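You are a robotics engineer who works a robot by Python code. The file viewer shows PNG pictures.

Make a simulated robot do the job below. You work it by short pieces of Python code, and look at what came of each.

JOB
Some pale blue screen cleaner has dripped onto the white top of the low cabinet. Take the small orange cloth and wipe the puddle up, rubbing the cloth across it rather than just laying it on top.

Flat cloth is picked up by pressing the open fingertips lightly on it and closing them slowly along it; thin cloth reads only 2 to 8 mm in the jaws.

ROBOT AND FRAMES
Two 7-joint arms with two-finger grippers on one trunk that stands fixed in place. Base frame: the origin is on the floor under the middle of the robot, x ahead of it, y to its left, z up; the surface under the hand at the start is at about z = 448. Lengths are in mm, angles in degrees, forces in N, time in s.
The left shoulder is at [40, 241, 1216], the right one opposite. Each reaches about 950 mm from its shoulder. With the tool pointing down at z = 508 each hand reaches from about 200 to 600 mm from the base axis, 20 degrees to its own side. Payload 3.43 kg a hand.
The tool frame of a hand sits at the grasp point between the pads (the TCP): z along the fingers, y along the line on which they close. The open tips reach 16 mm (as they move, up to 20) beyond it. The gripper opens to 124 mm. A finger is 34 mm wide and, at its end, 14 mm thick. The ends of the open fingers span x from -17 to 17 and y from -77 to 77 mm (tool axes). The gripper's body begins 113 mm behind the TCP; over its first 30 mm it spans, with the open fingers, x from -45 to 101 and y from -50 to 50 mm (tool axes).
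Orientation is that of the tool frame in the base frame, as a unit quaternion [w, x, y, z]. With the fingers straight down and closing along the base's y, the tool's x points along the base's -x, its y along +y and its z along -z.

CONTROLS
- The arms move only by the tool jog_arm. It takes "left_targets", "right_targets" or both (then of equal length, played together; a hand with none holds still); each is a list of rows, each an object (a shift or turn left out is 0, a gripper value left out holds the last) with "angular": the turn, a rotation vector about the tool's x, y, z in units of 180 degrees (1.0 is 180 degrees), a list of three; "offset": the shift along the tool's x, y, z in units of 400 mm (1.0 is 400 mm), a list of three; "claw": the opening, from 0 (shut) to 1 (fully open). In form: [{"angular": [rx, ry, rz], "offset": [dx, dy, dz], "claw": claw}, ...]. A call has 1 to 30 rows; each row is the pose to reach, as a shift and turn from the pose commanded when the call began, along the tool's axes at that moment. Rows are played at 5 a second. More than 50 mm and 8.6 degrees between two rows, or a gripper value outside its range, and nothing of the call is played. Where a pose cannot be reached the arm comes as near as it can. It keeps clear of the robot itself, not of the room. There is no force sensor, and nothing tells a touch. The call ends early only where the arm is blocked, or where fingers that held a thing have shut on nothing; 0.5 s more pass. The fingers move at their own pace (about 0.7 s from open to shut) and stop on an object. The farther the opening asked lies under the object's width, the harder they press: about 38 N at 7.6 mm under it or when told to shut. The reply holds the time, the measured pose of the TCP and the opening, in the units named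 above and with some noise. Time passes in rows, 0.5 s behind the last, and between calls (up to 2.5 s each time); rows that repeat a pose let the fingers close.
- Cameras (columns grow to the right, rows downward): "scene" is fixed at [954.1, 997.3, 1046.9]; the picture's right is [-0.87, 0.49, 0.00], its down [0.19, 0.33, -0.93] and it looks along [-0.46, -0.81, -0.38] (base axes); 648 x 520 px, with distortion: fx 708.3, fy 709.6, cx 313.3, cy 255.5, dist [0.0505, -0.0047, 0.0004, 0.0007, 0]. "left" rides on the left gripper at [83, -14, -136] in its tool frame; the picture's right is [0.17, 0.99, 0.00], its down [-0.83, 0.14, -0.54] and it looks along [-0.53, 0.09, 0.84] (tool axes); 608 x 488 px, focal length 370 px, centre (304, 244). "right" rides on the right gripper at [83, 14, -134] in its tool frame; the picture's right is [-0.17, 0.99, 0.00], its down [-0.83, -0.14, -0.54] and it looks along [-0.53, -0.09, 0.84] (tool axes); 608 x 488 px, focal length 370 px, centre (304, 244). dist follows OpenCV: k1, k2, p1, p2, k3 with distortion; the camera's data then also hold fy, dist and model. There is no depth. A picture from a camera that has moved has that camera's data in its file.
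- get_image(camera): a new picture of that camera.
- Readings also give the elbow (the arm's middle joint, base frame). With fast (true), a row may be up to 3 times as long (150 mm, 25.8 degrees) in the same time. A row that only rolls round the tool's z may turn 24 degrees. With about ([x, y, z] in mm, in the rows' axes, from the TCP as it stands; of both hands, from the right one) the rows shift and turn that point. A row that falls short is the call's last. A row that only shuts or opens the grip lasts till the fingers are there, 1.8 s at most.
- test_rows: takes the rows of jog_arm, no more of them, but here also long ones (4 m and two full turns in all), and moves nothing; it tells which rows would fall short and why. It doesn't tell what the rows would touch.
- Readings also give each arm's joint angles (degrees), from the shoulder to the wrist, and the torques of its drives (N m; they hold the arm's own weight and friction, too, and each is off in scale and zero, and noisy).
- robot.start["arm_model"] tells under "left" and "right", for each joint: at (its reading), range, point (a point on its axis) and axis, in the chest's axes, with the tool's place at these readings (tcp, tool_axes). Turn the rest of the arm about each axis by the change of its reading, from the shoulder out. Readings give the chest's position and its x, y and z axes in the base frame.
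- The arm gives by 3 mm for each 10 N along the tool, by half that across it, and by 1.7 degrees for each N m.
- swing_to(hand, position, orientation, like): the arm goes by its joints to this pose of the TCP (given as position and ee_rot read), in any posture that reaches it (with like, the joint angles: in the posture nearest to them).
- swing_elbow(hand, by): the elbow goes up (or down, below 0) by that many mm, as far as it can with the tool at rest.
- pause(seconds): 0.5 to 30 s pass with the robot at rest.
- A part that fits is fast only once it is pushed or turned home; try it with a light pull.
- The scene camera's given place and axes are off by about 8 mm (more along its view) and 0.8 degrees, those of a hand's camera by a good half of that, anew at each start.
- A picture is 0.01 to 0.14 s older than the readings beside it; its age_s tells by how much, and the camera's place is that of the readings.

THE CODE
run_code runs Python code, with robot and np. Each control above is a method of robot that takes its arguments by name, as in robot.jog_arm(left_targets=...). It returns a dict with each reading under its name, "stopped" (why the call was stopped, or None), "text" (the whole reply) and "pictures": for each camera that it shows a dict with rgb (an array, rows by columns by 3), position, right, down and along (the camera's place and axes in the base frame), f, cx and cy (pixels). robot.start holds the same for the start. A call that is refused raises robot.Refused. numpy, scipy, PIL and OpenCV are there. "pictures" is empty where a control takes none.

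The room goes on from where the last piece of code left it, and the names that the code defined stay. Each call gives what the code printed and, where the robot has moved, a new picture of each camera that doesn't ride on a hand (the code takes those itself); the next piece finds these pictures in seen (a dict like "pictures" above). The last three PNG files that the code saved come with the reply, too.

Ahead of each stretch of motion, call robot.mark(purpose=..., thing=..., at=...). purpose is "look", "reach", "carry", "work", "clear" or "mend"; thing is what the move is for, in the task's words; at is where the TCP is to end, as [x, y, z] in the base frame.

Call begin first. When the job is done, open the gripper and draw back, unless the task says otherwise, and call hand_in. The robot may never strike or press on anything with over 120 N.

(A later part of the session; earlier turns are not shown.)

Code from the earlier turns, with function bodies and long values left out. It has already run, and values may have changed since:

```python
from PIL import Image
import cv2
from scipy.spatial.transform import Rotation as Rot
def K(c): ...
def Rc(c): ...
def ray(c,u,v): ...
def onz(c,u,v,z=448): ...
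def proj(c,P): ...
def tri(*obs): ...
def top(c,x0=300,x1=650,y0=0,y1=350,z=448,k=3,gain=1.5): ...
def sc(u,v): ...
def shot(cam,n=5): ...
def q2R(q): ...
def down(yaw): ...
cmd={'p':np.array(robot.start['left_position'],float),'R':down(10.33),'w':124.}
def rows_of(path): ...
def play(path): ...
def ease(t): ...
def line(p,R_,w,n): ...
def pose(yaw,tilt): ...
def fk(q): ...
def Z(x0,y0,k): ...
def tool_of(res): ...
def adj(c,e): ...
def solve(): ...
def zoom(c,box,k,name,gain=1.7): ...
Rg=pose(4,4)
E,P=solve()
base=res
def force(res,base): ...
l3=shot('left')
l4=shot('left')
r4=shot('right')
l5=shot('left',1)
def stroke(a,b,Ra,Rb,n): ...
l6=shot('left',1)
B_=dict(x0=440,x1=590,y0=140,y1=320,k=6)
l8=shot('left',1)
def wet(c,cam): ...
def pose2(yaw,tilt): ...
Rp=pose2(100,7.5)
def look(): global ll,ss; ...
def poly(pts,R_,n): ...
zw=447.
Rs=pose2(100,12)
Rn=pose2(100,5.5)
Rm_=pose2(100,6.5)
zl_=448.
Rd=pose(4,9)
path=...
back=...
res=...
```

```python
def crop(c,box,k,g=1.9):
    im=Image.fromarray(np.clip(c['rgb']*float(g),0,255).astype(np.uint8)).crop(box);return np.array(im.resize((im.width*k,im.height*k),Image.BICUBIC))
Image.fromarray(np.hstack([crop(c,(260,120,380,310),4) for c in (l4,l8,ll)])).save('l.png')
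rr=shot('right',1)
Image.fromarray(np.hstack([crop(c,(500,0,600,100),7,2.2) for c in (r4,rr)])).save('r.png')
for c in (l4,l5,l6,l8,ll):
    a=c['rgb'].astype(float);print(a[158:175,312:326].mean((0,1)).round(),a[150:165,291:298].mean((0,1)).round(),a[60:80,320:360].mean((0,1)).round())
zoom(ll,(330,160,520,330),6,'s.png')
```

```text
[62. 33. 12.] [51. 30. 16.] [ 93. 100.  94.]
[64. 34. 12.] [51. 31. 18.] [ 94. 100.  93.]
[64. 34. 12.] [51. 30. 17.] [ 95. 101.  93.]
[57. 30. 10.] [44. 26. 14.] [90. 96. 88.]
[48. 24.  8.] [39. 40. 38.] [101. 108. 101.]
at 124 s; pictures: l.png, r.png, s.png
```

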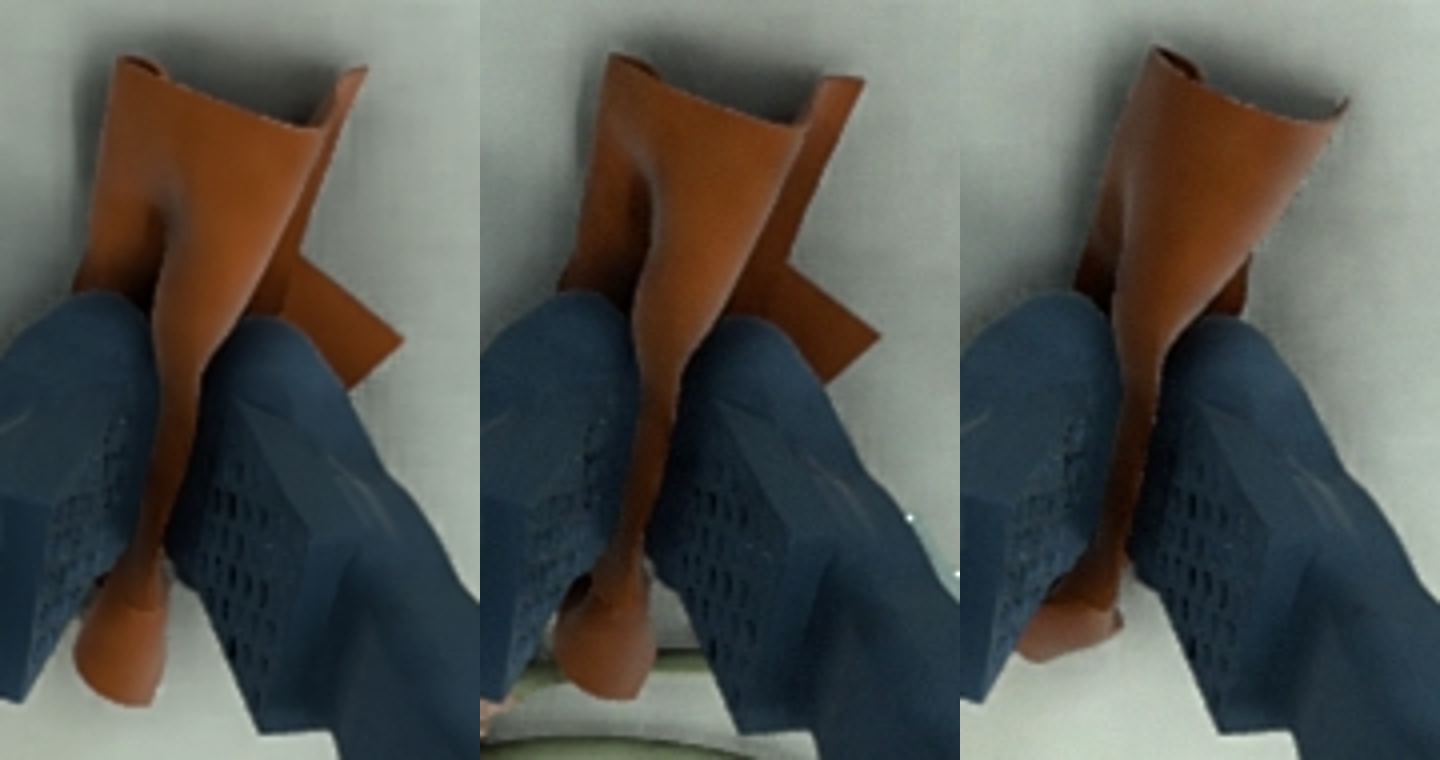

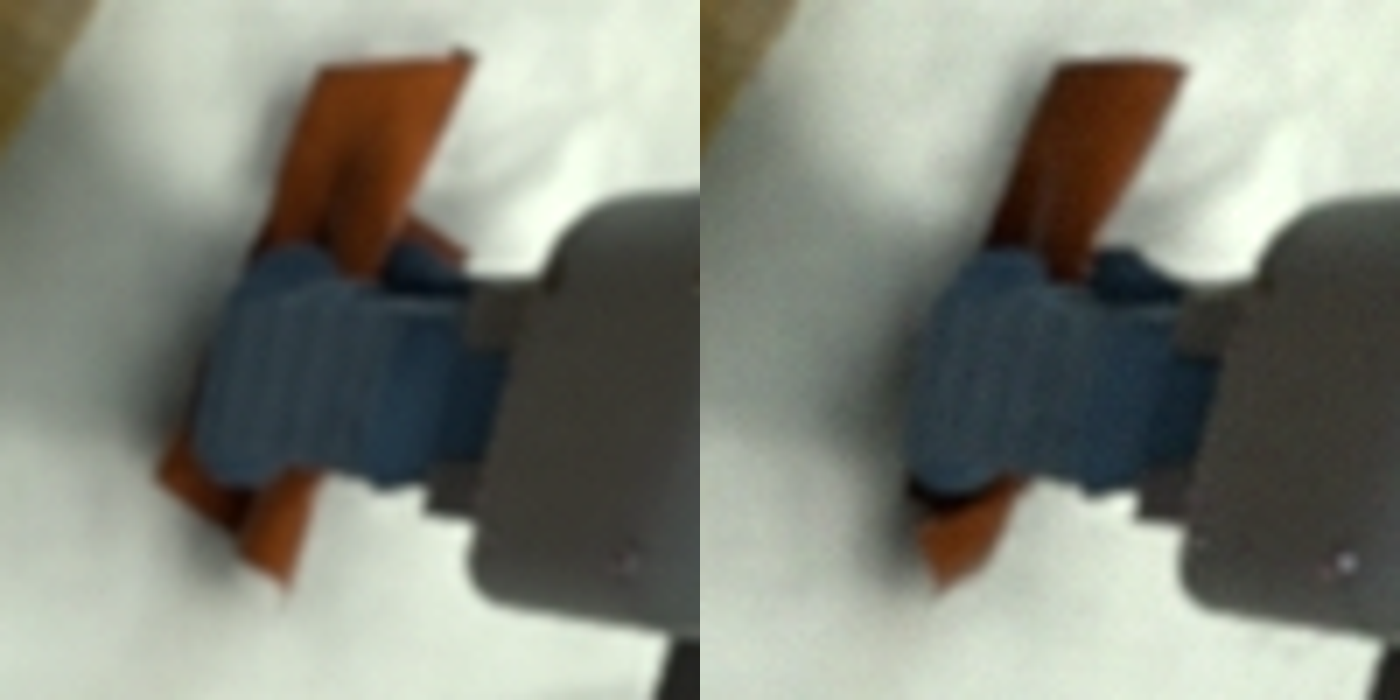

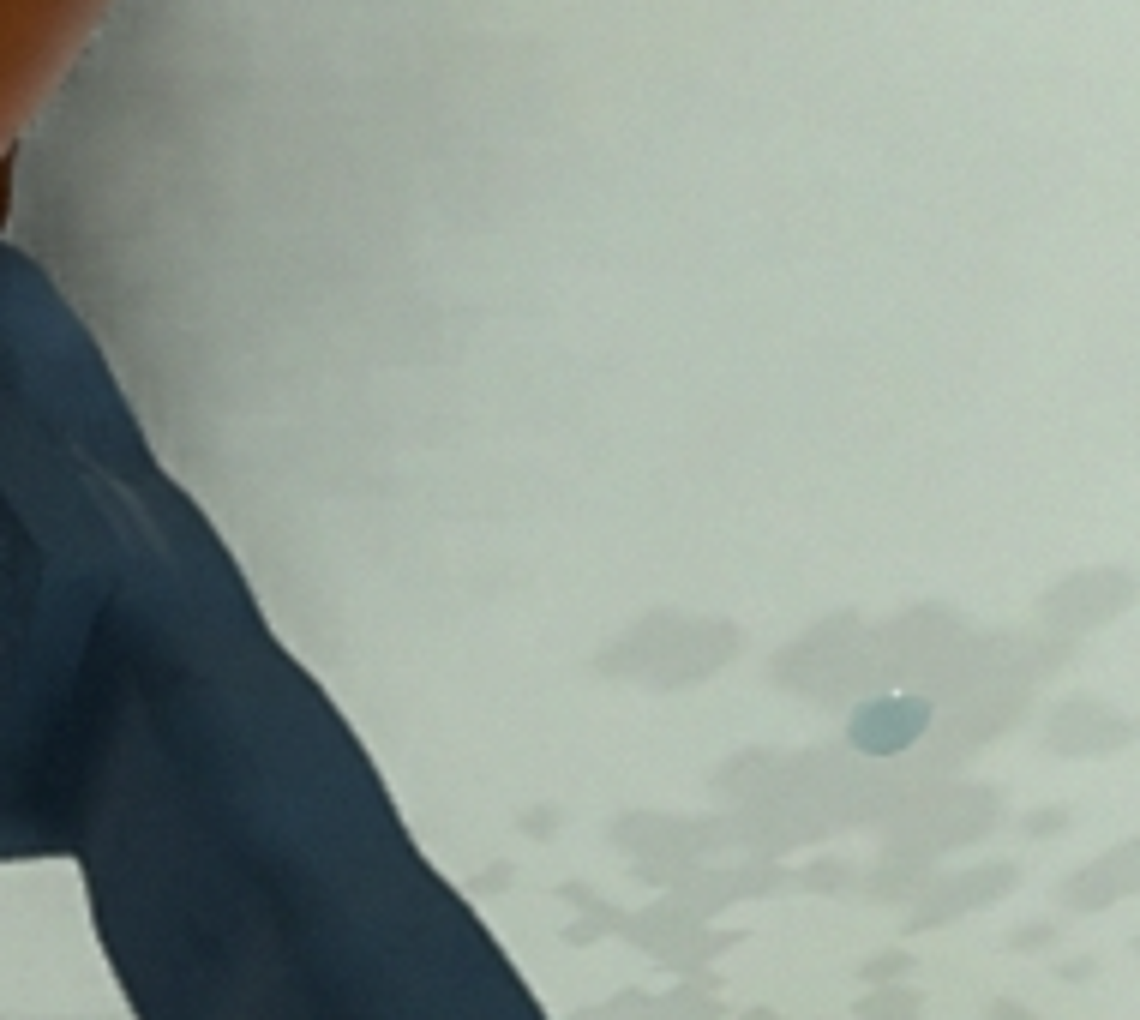

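```python
l124=ll;s124=ss
robot.pause(seconds=15)
look()
```

```text
(8, 0.5, 0.064)
at 139 s; pictures: scene, tl.png, ts.png, s.png
```

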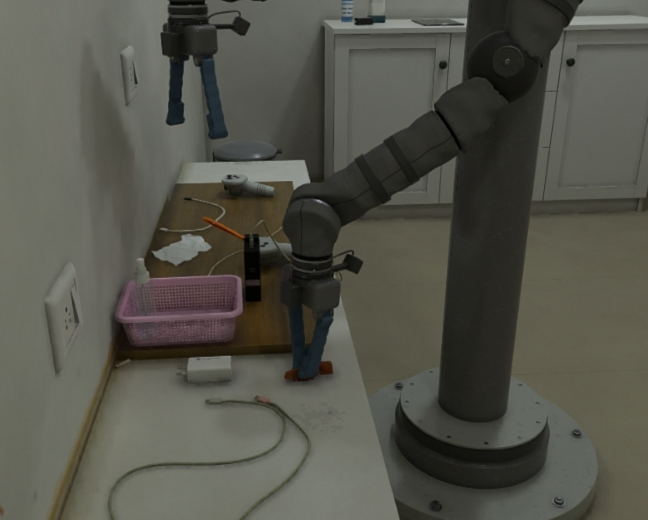

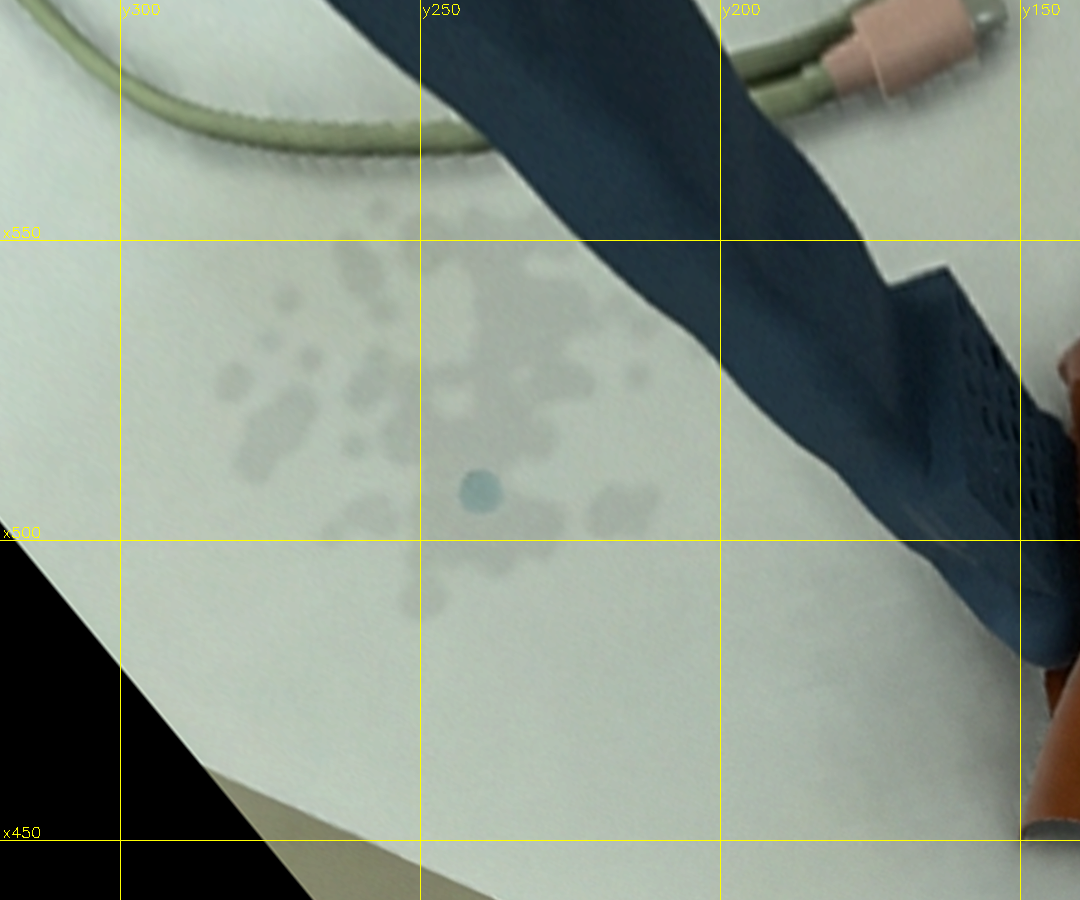

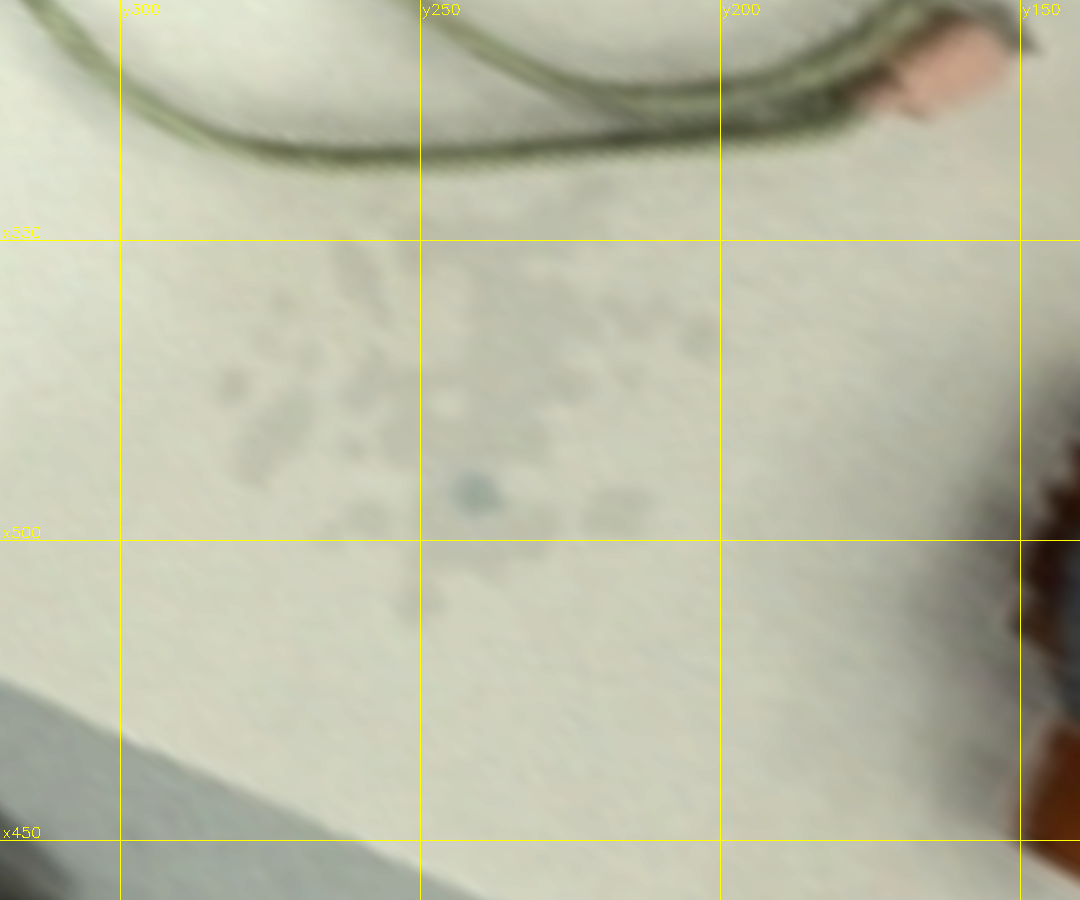

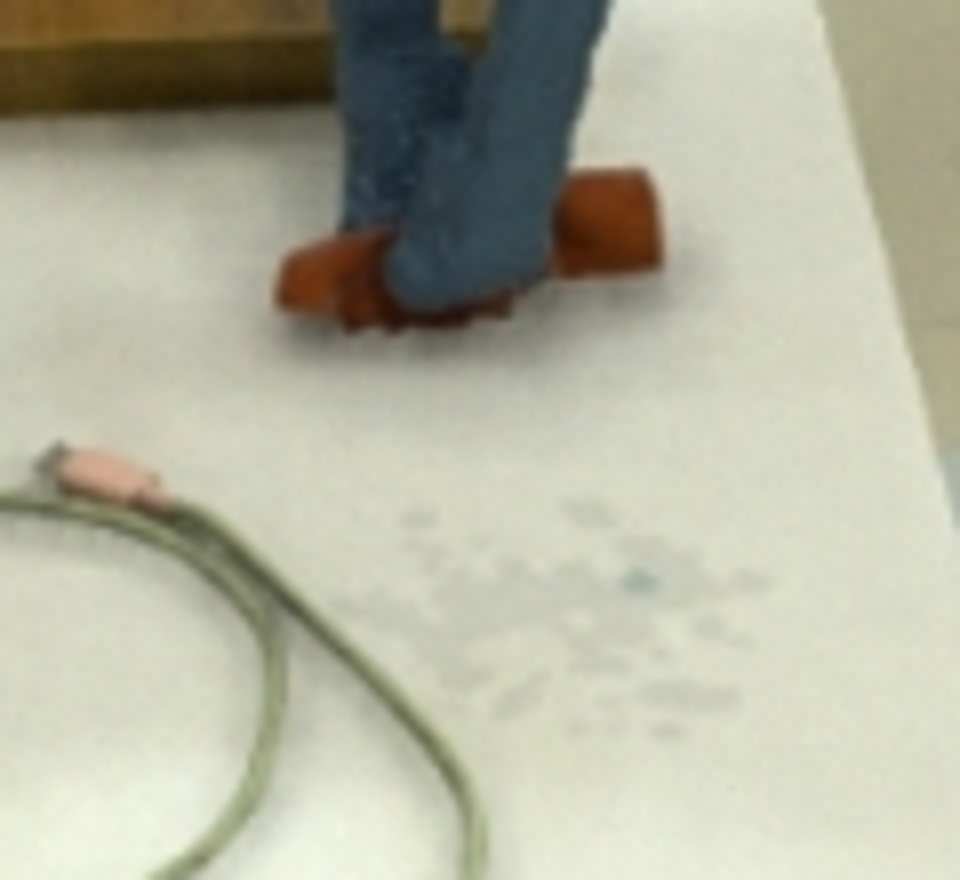

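```python
def flat(c,cam,k=4):
    xs=np.arange(565,475,-1/k);ys=np.arange(300,185,-1/k)
    X,Y=np.meshgrid(xs,ys,indexing='ij')
    uv=proj(adj(c,E[cam]),np.stack([X,Y,X*0+428.7],-1)).reshape(X.shape+(2,)).astype(np.float32)
    return cv2.GaussianBlur(cv2.remap(c['rgb'].astype(np.float32),uv[...,0],uv[...,1],cv2.INTER_LINEAR),(0,0),1.5)
def enh(c,cam):
    a=flat(c,cam);bg=np.median(a[150:,:40].reshape(-1,3),0)
    return np.clip(200+np.log(a/bg)*600,0,255).astype(np.uint8)
l9=shot('left',3)
Image.fromarray(np.vstack([np.hstack([enh(l3,'l'),enh(l4,'l'),enh(l6,'l')]),np.hstack([enh(l8,'l'),enh(l124,'l'),enh(l9,'l')])])).save('l.png')
for n,c in (('l3',l3),('l4',l4),('l6',l6),('l8',l8),('l124',l124),('l9',l9)):
    a=flat(c,'l');bg=np.median(a[150:,:40].reshape(-1,3),0)
    at=lambda x,y:np.log(a[(565-x)*4-4:(565-x)*4+4,(300-y)*4-4:(300-y)*4+4].mean((0,1))/bg).round(3)
    print(n,at(508,240),at(518,243),at(493,256),at(517,274),at(482,256))
for c in (l124,ll,l9):
    a=c['rgb'].astype(float);print(a[158:175,312:326].mean((0,1))[0]/a[60:80,320:360].mean((0,1))[0])
```

```text
code27:9: RuntimeWarning: divide by zero encountered in log
  return np.clip(200+np.log(a/bg)*600,0,255).astype(np.uint8)
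l3 [-0.417 -0.257 -0.216] [-0.429 -0.267 -0.219] [-0.094 -0.089 -0.087] [-0.029 -0.025 -0.028] [-0.016 -0.019 -0.015]
l4 [-0.419 -0.264 -0.218] [-0.433 -0.271 -0.227] [-0.113 -0.099 -0.097] [-0.028 -0.026 -0.025] [-0.019 -0.014 -0.015]
l6 [-0.386 -0.255 -0.214] [-0.383 -0.258 -0.211] [-0.104 -0.093 -0.093] [-0.141 -0.119 -0.103] [-0.031 -0.034 -0.031]
l8 [-0.357 -0.241 -0.199] [-0.375 -0.244 -0.205] [-0.101 -0.096 -0.089] [-0.071 -0.058 -0.06 ] [-0.038 -0.029 -0.03 ]
l124 [-0.363 -0.249 -0.211] [-0.132 -0.137 -0.133] [-0.022 -0.026 -0.02 ] [-0.092 -0.089 -0.089] [-0.017 -0.018 -0.013]
l9 [-0.362 -0.246 -0.218] [-0.131 -0.133 -0.129] [-0.02  -0.021 -0.019] [-0.092 -0.097 -0.091] [-0.018 -0.02  -0.016]
0.48142756244865015
0.47123581190376057
0.47697760875720013
at 139 s; pictures: l.png
```

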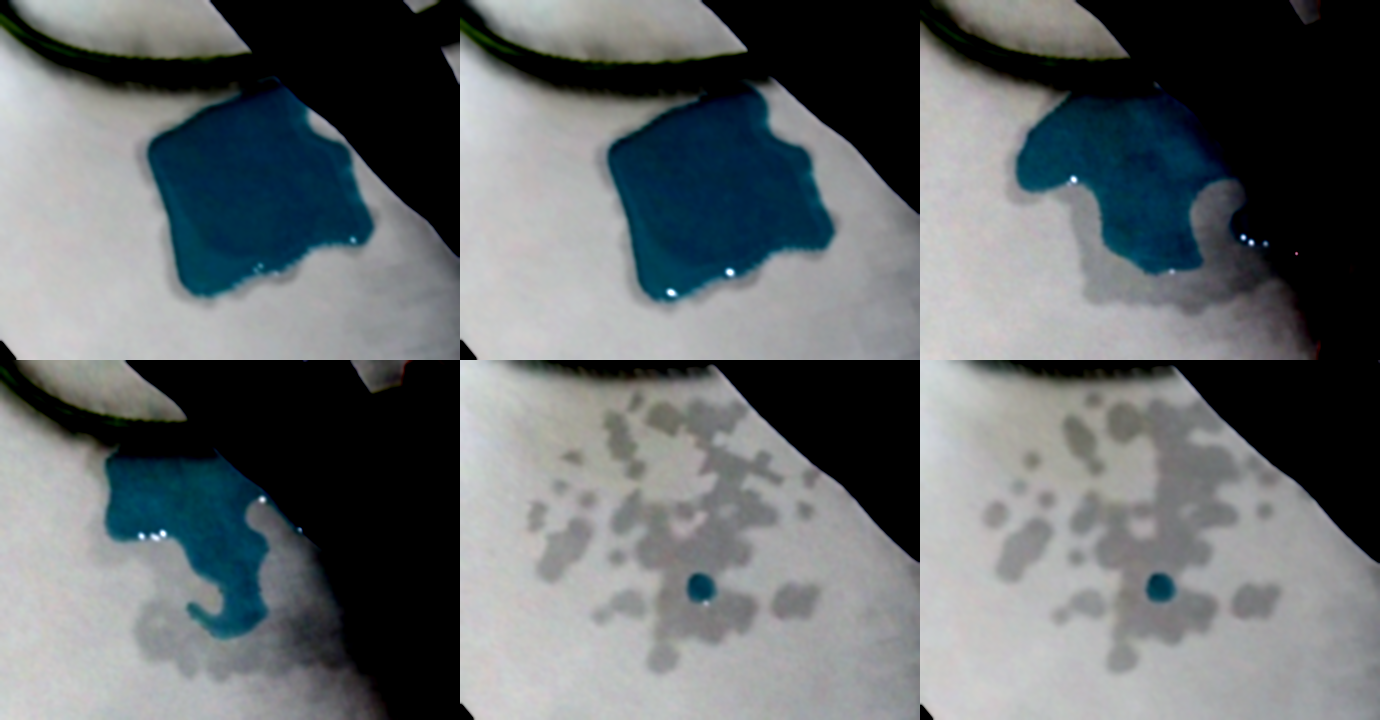

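```python
robot.pause(seconds=20)
l10=shot('left',3)
Image.fromarray(np.hstack([enh(l124,'l'),enh(l9,'l'),enh(l10,'l')])).save('l.png')
a=l10['rgb'].astype(float);print(a[158:175,312:326].mean((0,1))[0]/a[60:80,320:360].mean((0,1))[0])
```

```text
0.47388748309925044
at 159 s; pictures: scene, l.png
```

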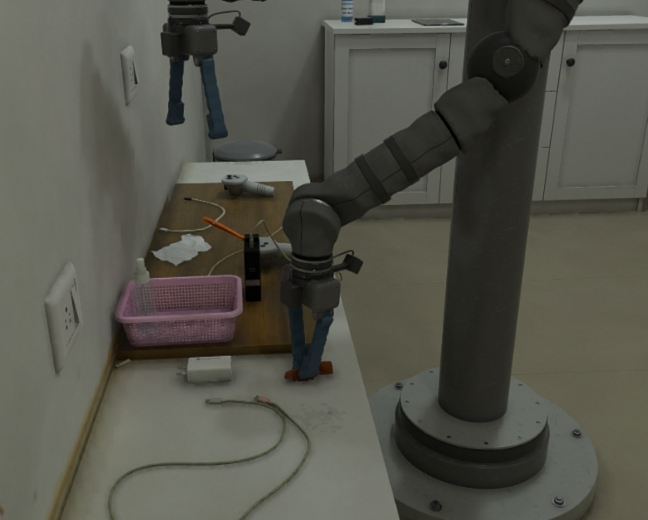

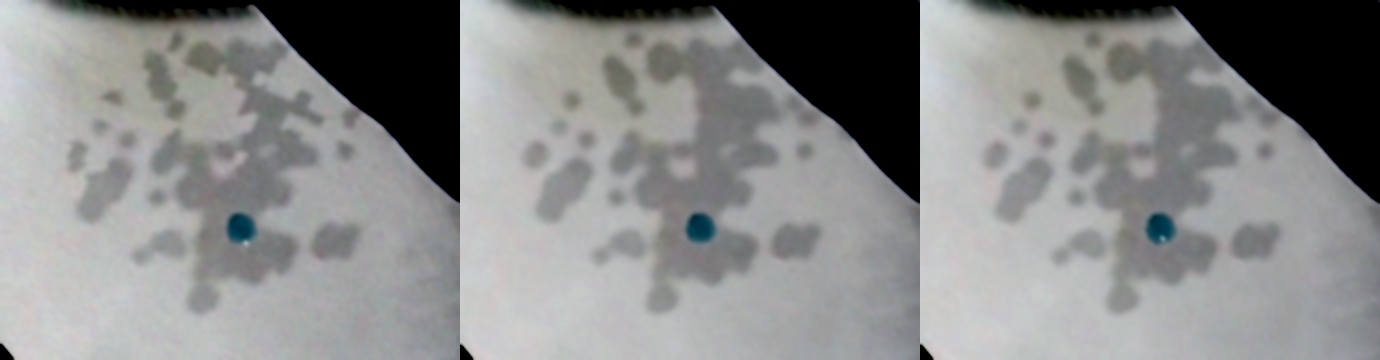

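```python
Re=pose(4,6);zl_=448.
path=[([490,138,457],Rg,None),([497,160,463],pose(4,4.7),None),([506,190,461],pose(4,5.5),None),([511,208,453],Re,None),([512,217,zl_],Re,None)]+poly([[512,217,zl_],[512,256,zl_],[514,224,zl_],[514,256,zl_]],Re,25)
path2=poly([[514,256,zl_],[512,212,zl_]],Re,11)+[([510,204,452],Re,None),([505,186,461],pose(4,5.3),None),([500,168,464],pose(4,5),None)]
robot.mark(purpose='work',thing='puddle of screen cleaner',at=[512,212,448])
res=play(path);print('force',force(res,base))
if res['stopped'] is None: res=play(path2)
look();l11=ll
Image.fromarray(np.hstack([enh(l10,'l'),enh(l11,'l'),enh(ss,'s')])).save('l.png')
```

```text
stopped None cmd [514. 256. 448.]
  clock 165.1
  left_position [515.7, 255.7, 449.1]
  left_ee_rot [0.054, -0.036, 0.998, 0.0]
  left_gripper_width 2.4
  left_joint angles [28.4, 10.0, -35.4, 31.7, 42.7, -56.7, 31.1]
  left_joint torques [12.69, 3.49, 1.12, 5.39, -0.37, 0.02, -0.05]
force [-3.3 -5.8  6. ]
stopped None cmd [500. 168. 464.]
  clock 168.5
  left_position [500.5, 168.1, 462.6]
  left_ee_rot [0.046, -0.037, 0.998, 0.002]
  left_gripper_width 2.4
  left_joint angles [25.7, 6.3, -39.9, 41.3, 38.8, -65.4, 46.5]
  left_joint torques [13.24, -0.99, 1.49, 7.4, -0.18, 0.02, -0.05]
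(0, 0.0, 0)
at 169 s; pictures: scene, ts.png, s.png, l.png
```

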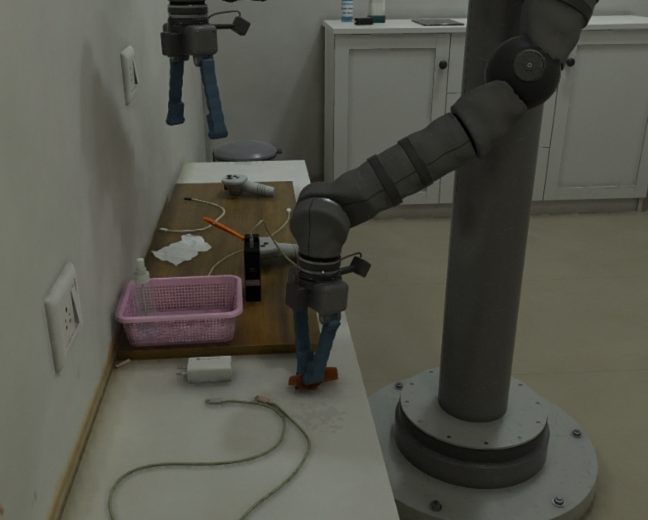

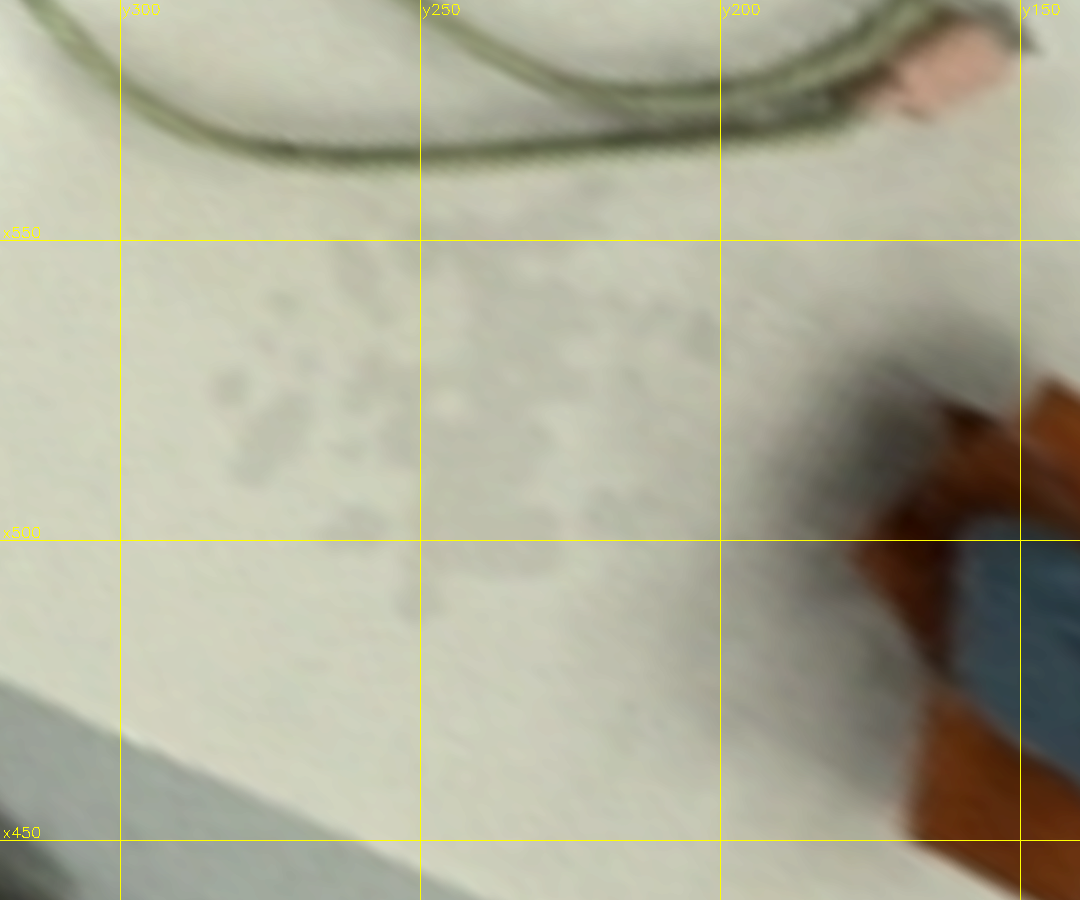

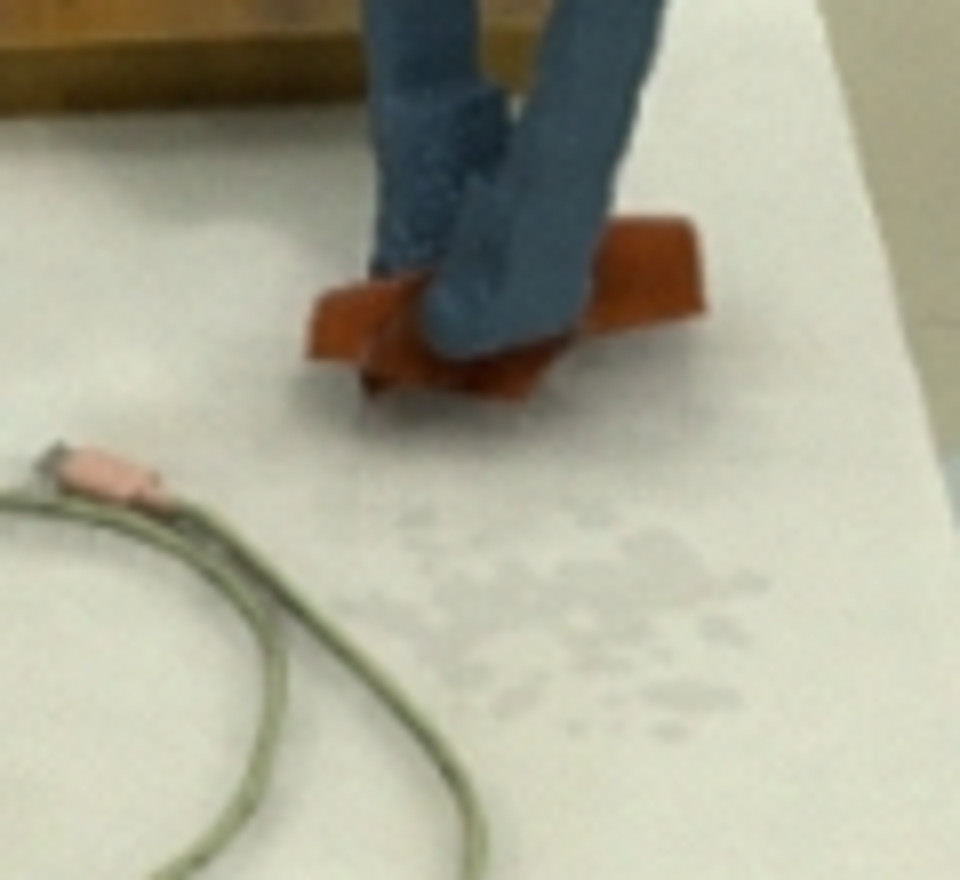

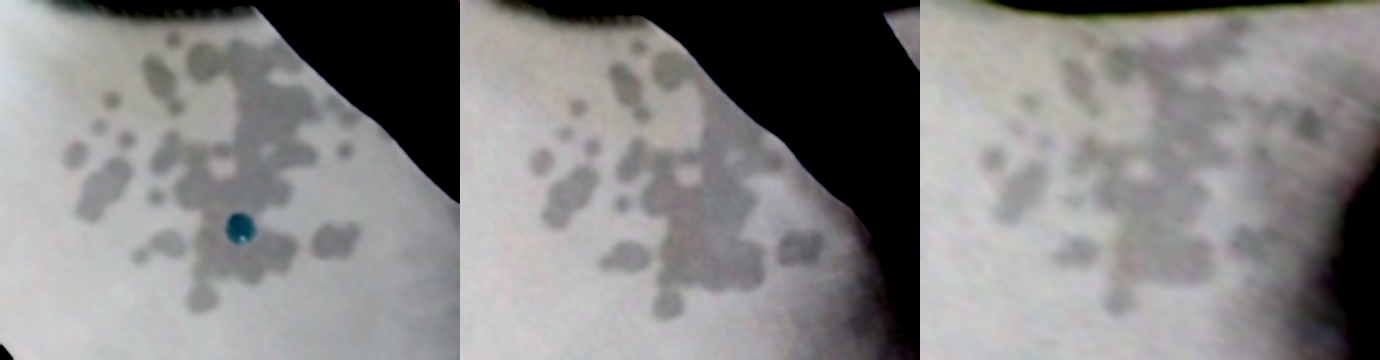

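```python
l11=shot('left',3)
for n,c in (('l9',l9),('l10',l10),('l11',l11)):
    a=flat(c,'l')
    at=lambda x,y:np.log(a[int((565-x)*4)-5:int((565-x)*4)+5,int((300-y)*4)-5:int((300-y)*4)+5].mean((0,1)))
    print(n,(at(517,251)-at(510,257)).round(3),(at(512,244)-at(510,257)).round(3),(at(499,236)-at(489,236)).round(3),(at(517,273)-at(509,268)).round(3),(at(504,216)-at(495,216)).round(3))
Image.fromarray(top(adj(l11,E['l']),z=428.7,gain=1.8,**B_)).save('tl.png')
zoom(l11,(0,0,608,488),2,'l.png',1.0)
```

```text
l9 [-0.09  -0.096 -0.098] [-0.086 -0.093 -0.093] [-0.088 -0.09  -0.091] [-0.068 -0.074 -0.066] [-0.076 -0.075 -0.075]
l10 [-0.091 -0.096 -0.09 ] [-0.09  -0.091 -0.093] [-0.087 -0.093 -0.09 ] [-0.067 -0.069 -0.065] [-0.073 -0.075 -0.071]
l11 [-0.089 -0.098 -0.094] [-0.084 -0.094 -0.093] [-0.09  -0.097 -0.099] [-0.074 -0.077 -0.073] [-0.057 -0.056 -0.055]
at 169 s; pictures: tl.png, l.png
```

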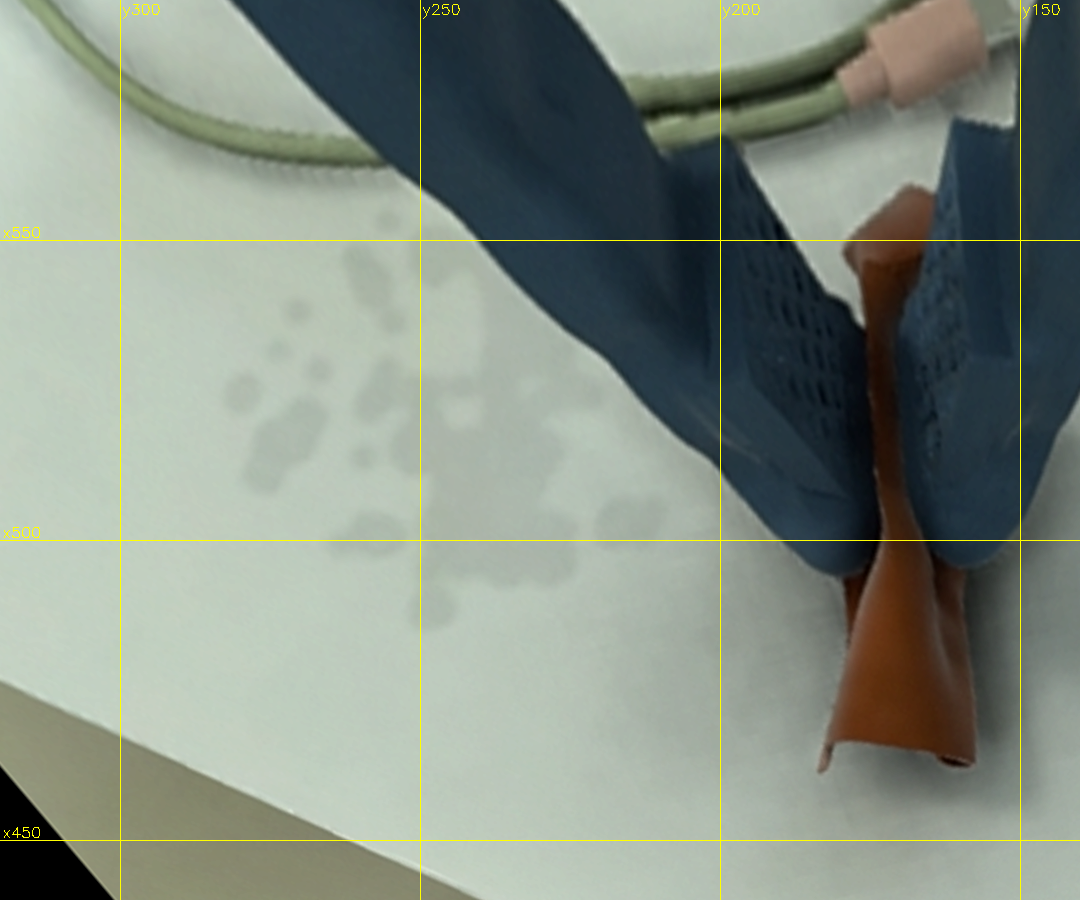

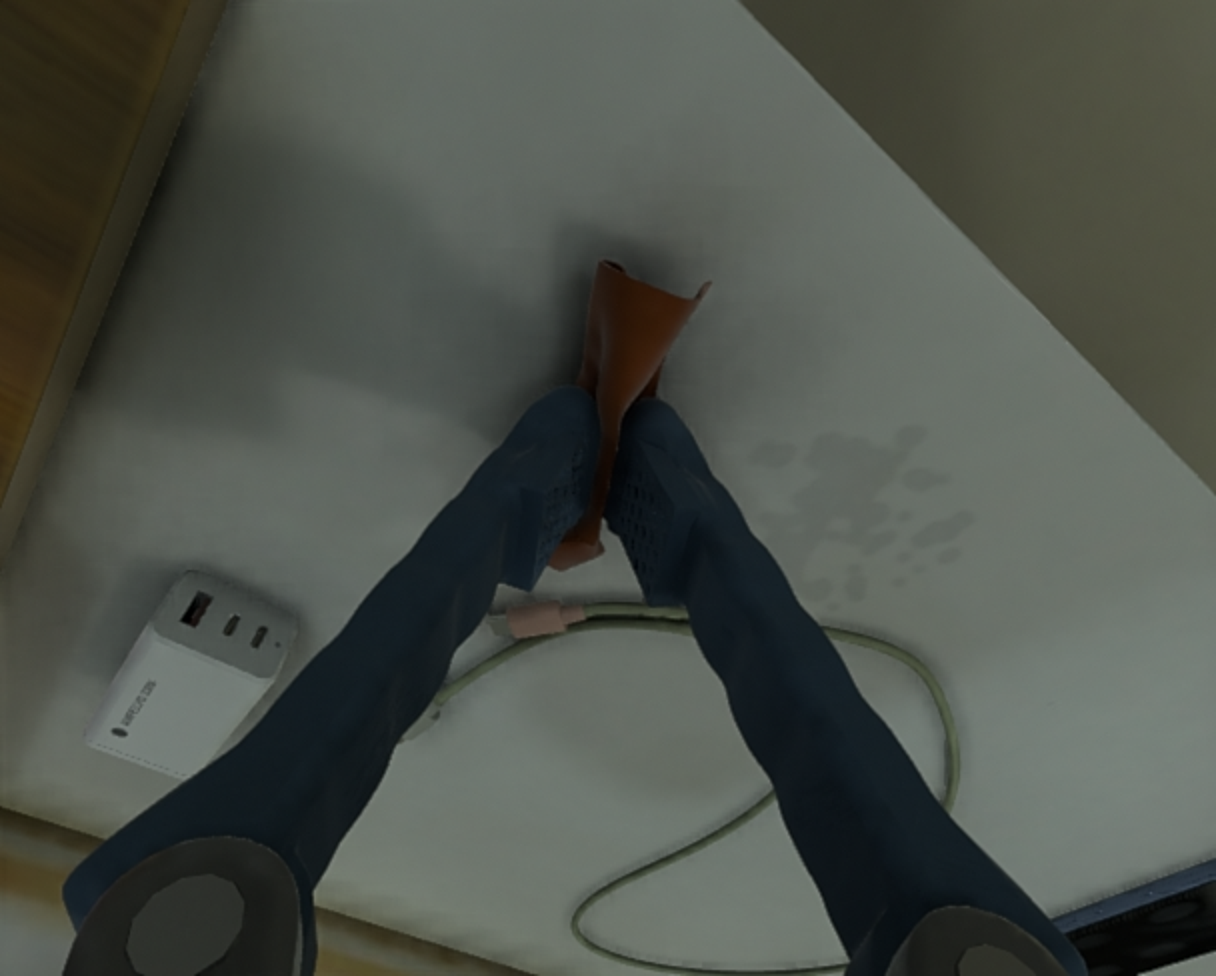

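```python
zf=445.3
path=[([506,190,461],pose(4,5.5),None),([511,206,453],Re,None),([512,216,447],Re,None)]
pts=[[512,216,zf],[512,268,zf],[513,220,zf],[514,268,zf],[514,214,zf]]
for a,b in zip(pts,pts[1:]): path+=stroke(a,b,Re,Re,6)
robot.mark(purpose='work',thing='puddle of screen cleaner',at=[514,214,zf])
res=play(path);print('force',force(res,base))
if res['stopped'] is None: res=play([([512,206,452],Re,None),([506,188,461],pose(4,5.3),None),([500,168,464],pose(4,5),None)])
look();l12=ll
Image.fromarray(np.hstack([enh(l11,'l'),enh(l12,'l'),enh(ss,'s')])).save('l.png')
```

```text
stopped None cmd [514.  214.  445.3]
  clock 174.4
  left_position [518.1, 218.0, 448.7]
  left_ee_rot [0.052, -0.032, 0.998, 0.003]
  left_gripper_width 2.1
  left_joint angles [29.9, 6.2, -36.9, 28.8, 40.0, -56.2, 34.1]
  left_joint torques [9.52, -3.67, -0.82, 4.23, 0.63, 0.46, 0.08]
force [-3.6  1.9 15. ]
stopped None cmd [500. 168. 464.]
  clock 175.8
  left_position [501.1, 169.9, 464.2]
  left_ee_rot [0.044, -0.035, 0.998, 0.0]
  left_gripper_width 2.3
  left_joint angles [25.4, 6.7, -39.4, 42.3, 39.5, -66.2, 46.0]
  left_joint torques [14.28, -0.8, 1.73, 6.99, -0.17, 0.0, -0.07]
(0, 0.0, 0)
at 176 s; pictures: scene, ts.png, s.png, l.png
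```

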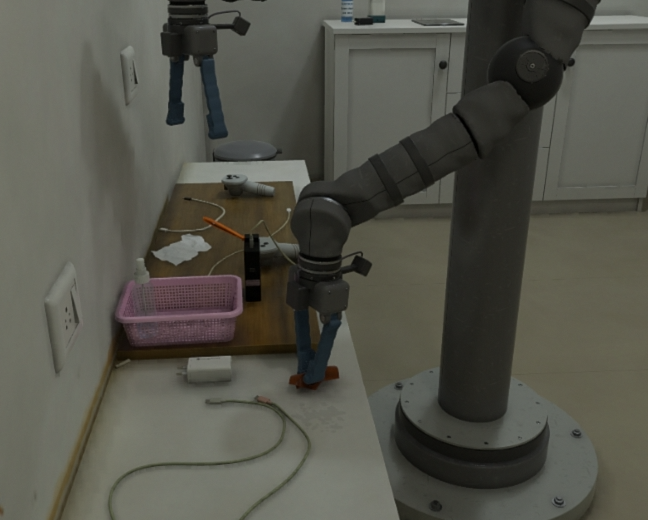

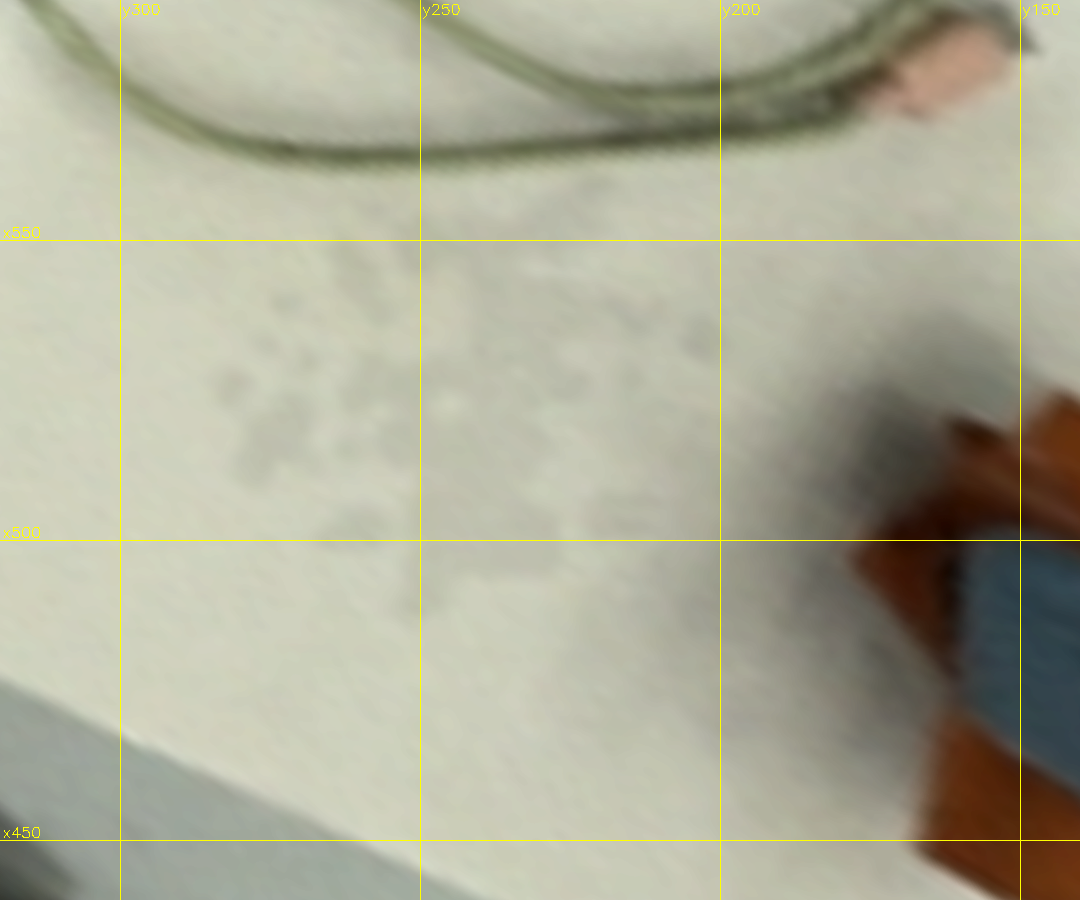

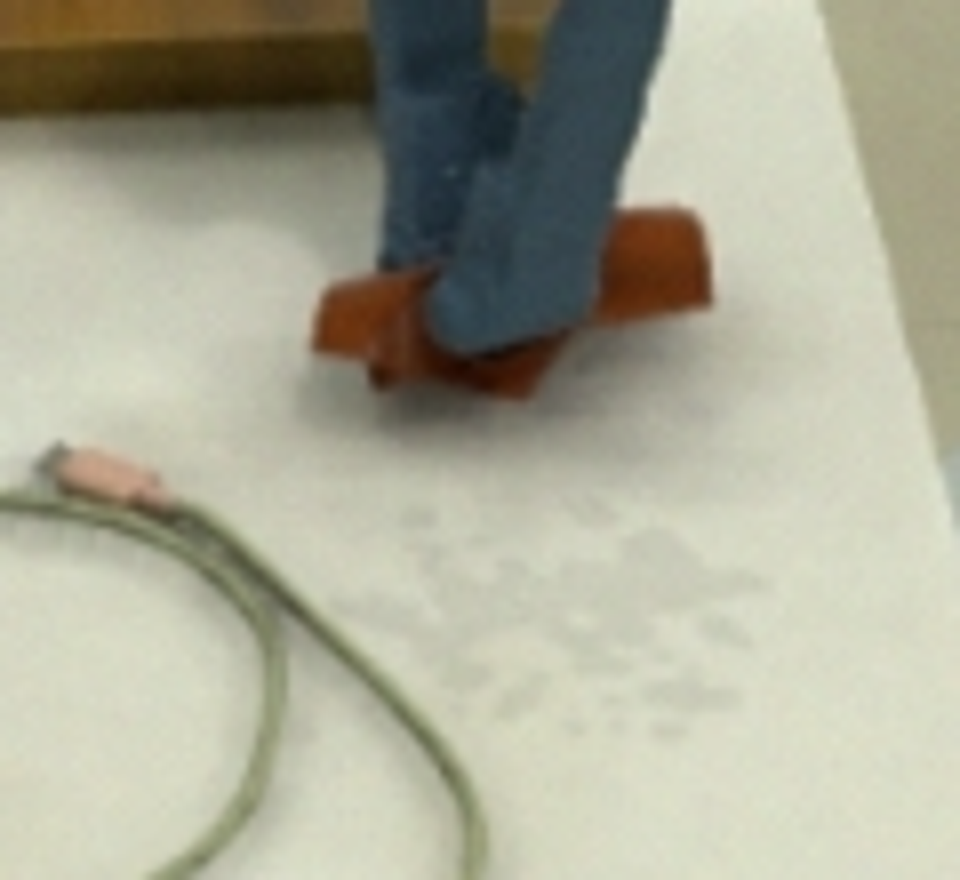

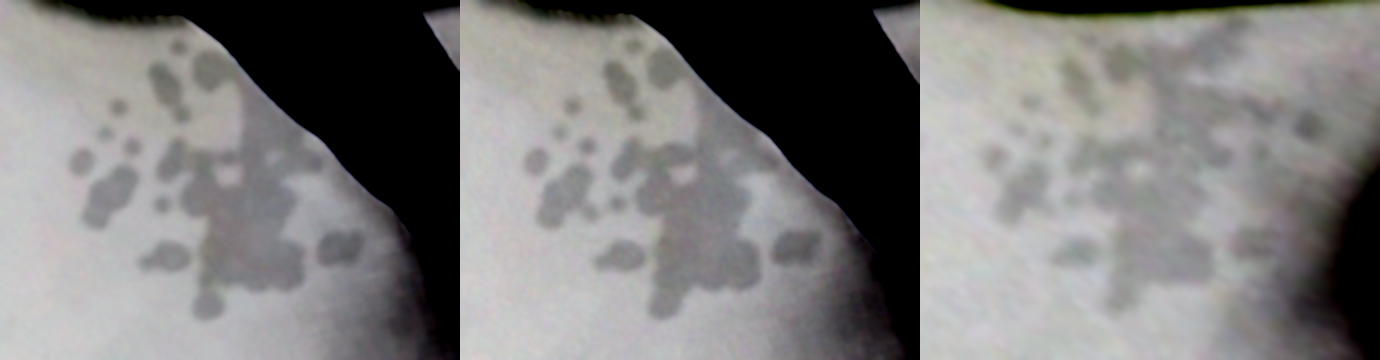

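```python
robot.mark(purpose='carry',thing='small orange cloth',at=[489,134,452])
res=play([([496,154,464],pose(4,4.6),None),([491,140,459],Rg,None),([489,135,454],Rg,None),([489,134,452],Rg,None)])
robot.mark(purpose='clear',thing='small orange cloth',at=[470,150,620])
res=play([([489,134,452],Rg,14),([489,134,453],Rg,30),([489,134,455],Rg,46),([489,134,462],Rg,56),([488,134,480],Rg,64),([486,135,510],Rg,80),([481,139,550],Rg,100),([475,145,588],Rg,118),([471,149,612],Rg,124),([470,150,620],Rg,124)])
lf=shot('left',1);sf=shot('scene',1)
zoom(lf,(0,0,608,488),2,'l.png',1.6);zoom(sf,(160,330,380,470),5,'s.png',1.8)
Image.fromarray(top(adj(lf,E['l']),z=428.7,gain=1.7,x0=400,x1=600,y0=60,y1=310,k=4)).save('tl.png')
print(wet(sf,'s'))
```

```text
stopped None cmd [489. 134. 452.]
  clock 176.9
  left_position [489.3, 135.3, 451.4]
  left_ee_rot [0.035, -0.035, 0.999, 0.003]
  left_gripper_width 2.3
  left_joint angles [26.8, 1.8, -40.8, 35.7, 36.5, -63.6, 47.6]
  left_joint torques [14.29, -2.41, 0.81, 6.43, -0.34, 0.18, -0.07]
stopped None cmd [470. 150. 620.]
  clock 179.8
  left_position [471.1, 151.3, 617.8]
  left_ee_rot [0.036, -0.035, 0.999, 0.002]
  left_gripper_width 123.9
  left_joint angles [14.6, 12.3, -30.7, 86.7, 50.7, -109.3, 68.3]
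  left_joint torques [11.75, -0.06, 2.25, 9.27, -0.16, 0.05, 0.04]
(0, 0.0, 0)
at 180 s; pictures: scene, l.png, s.png, tl.png
```

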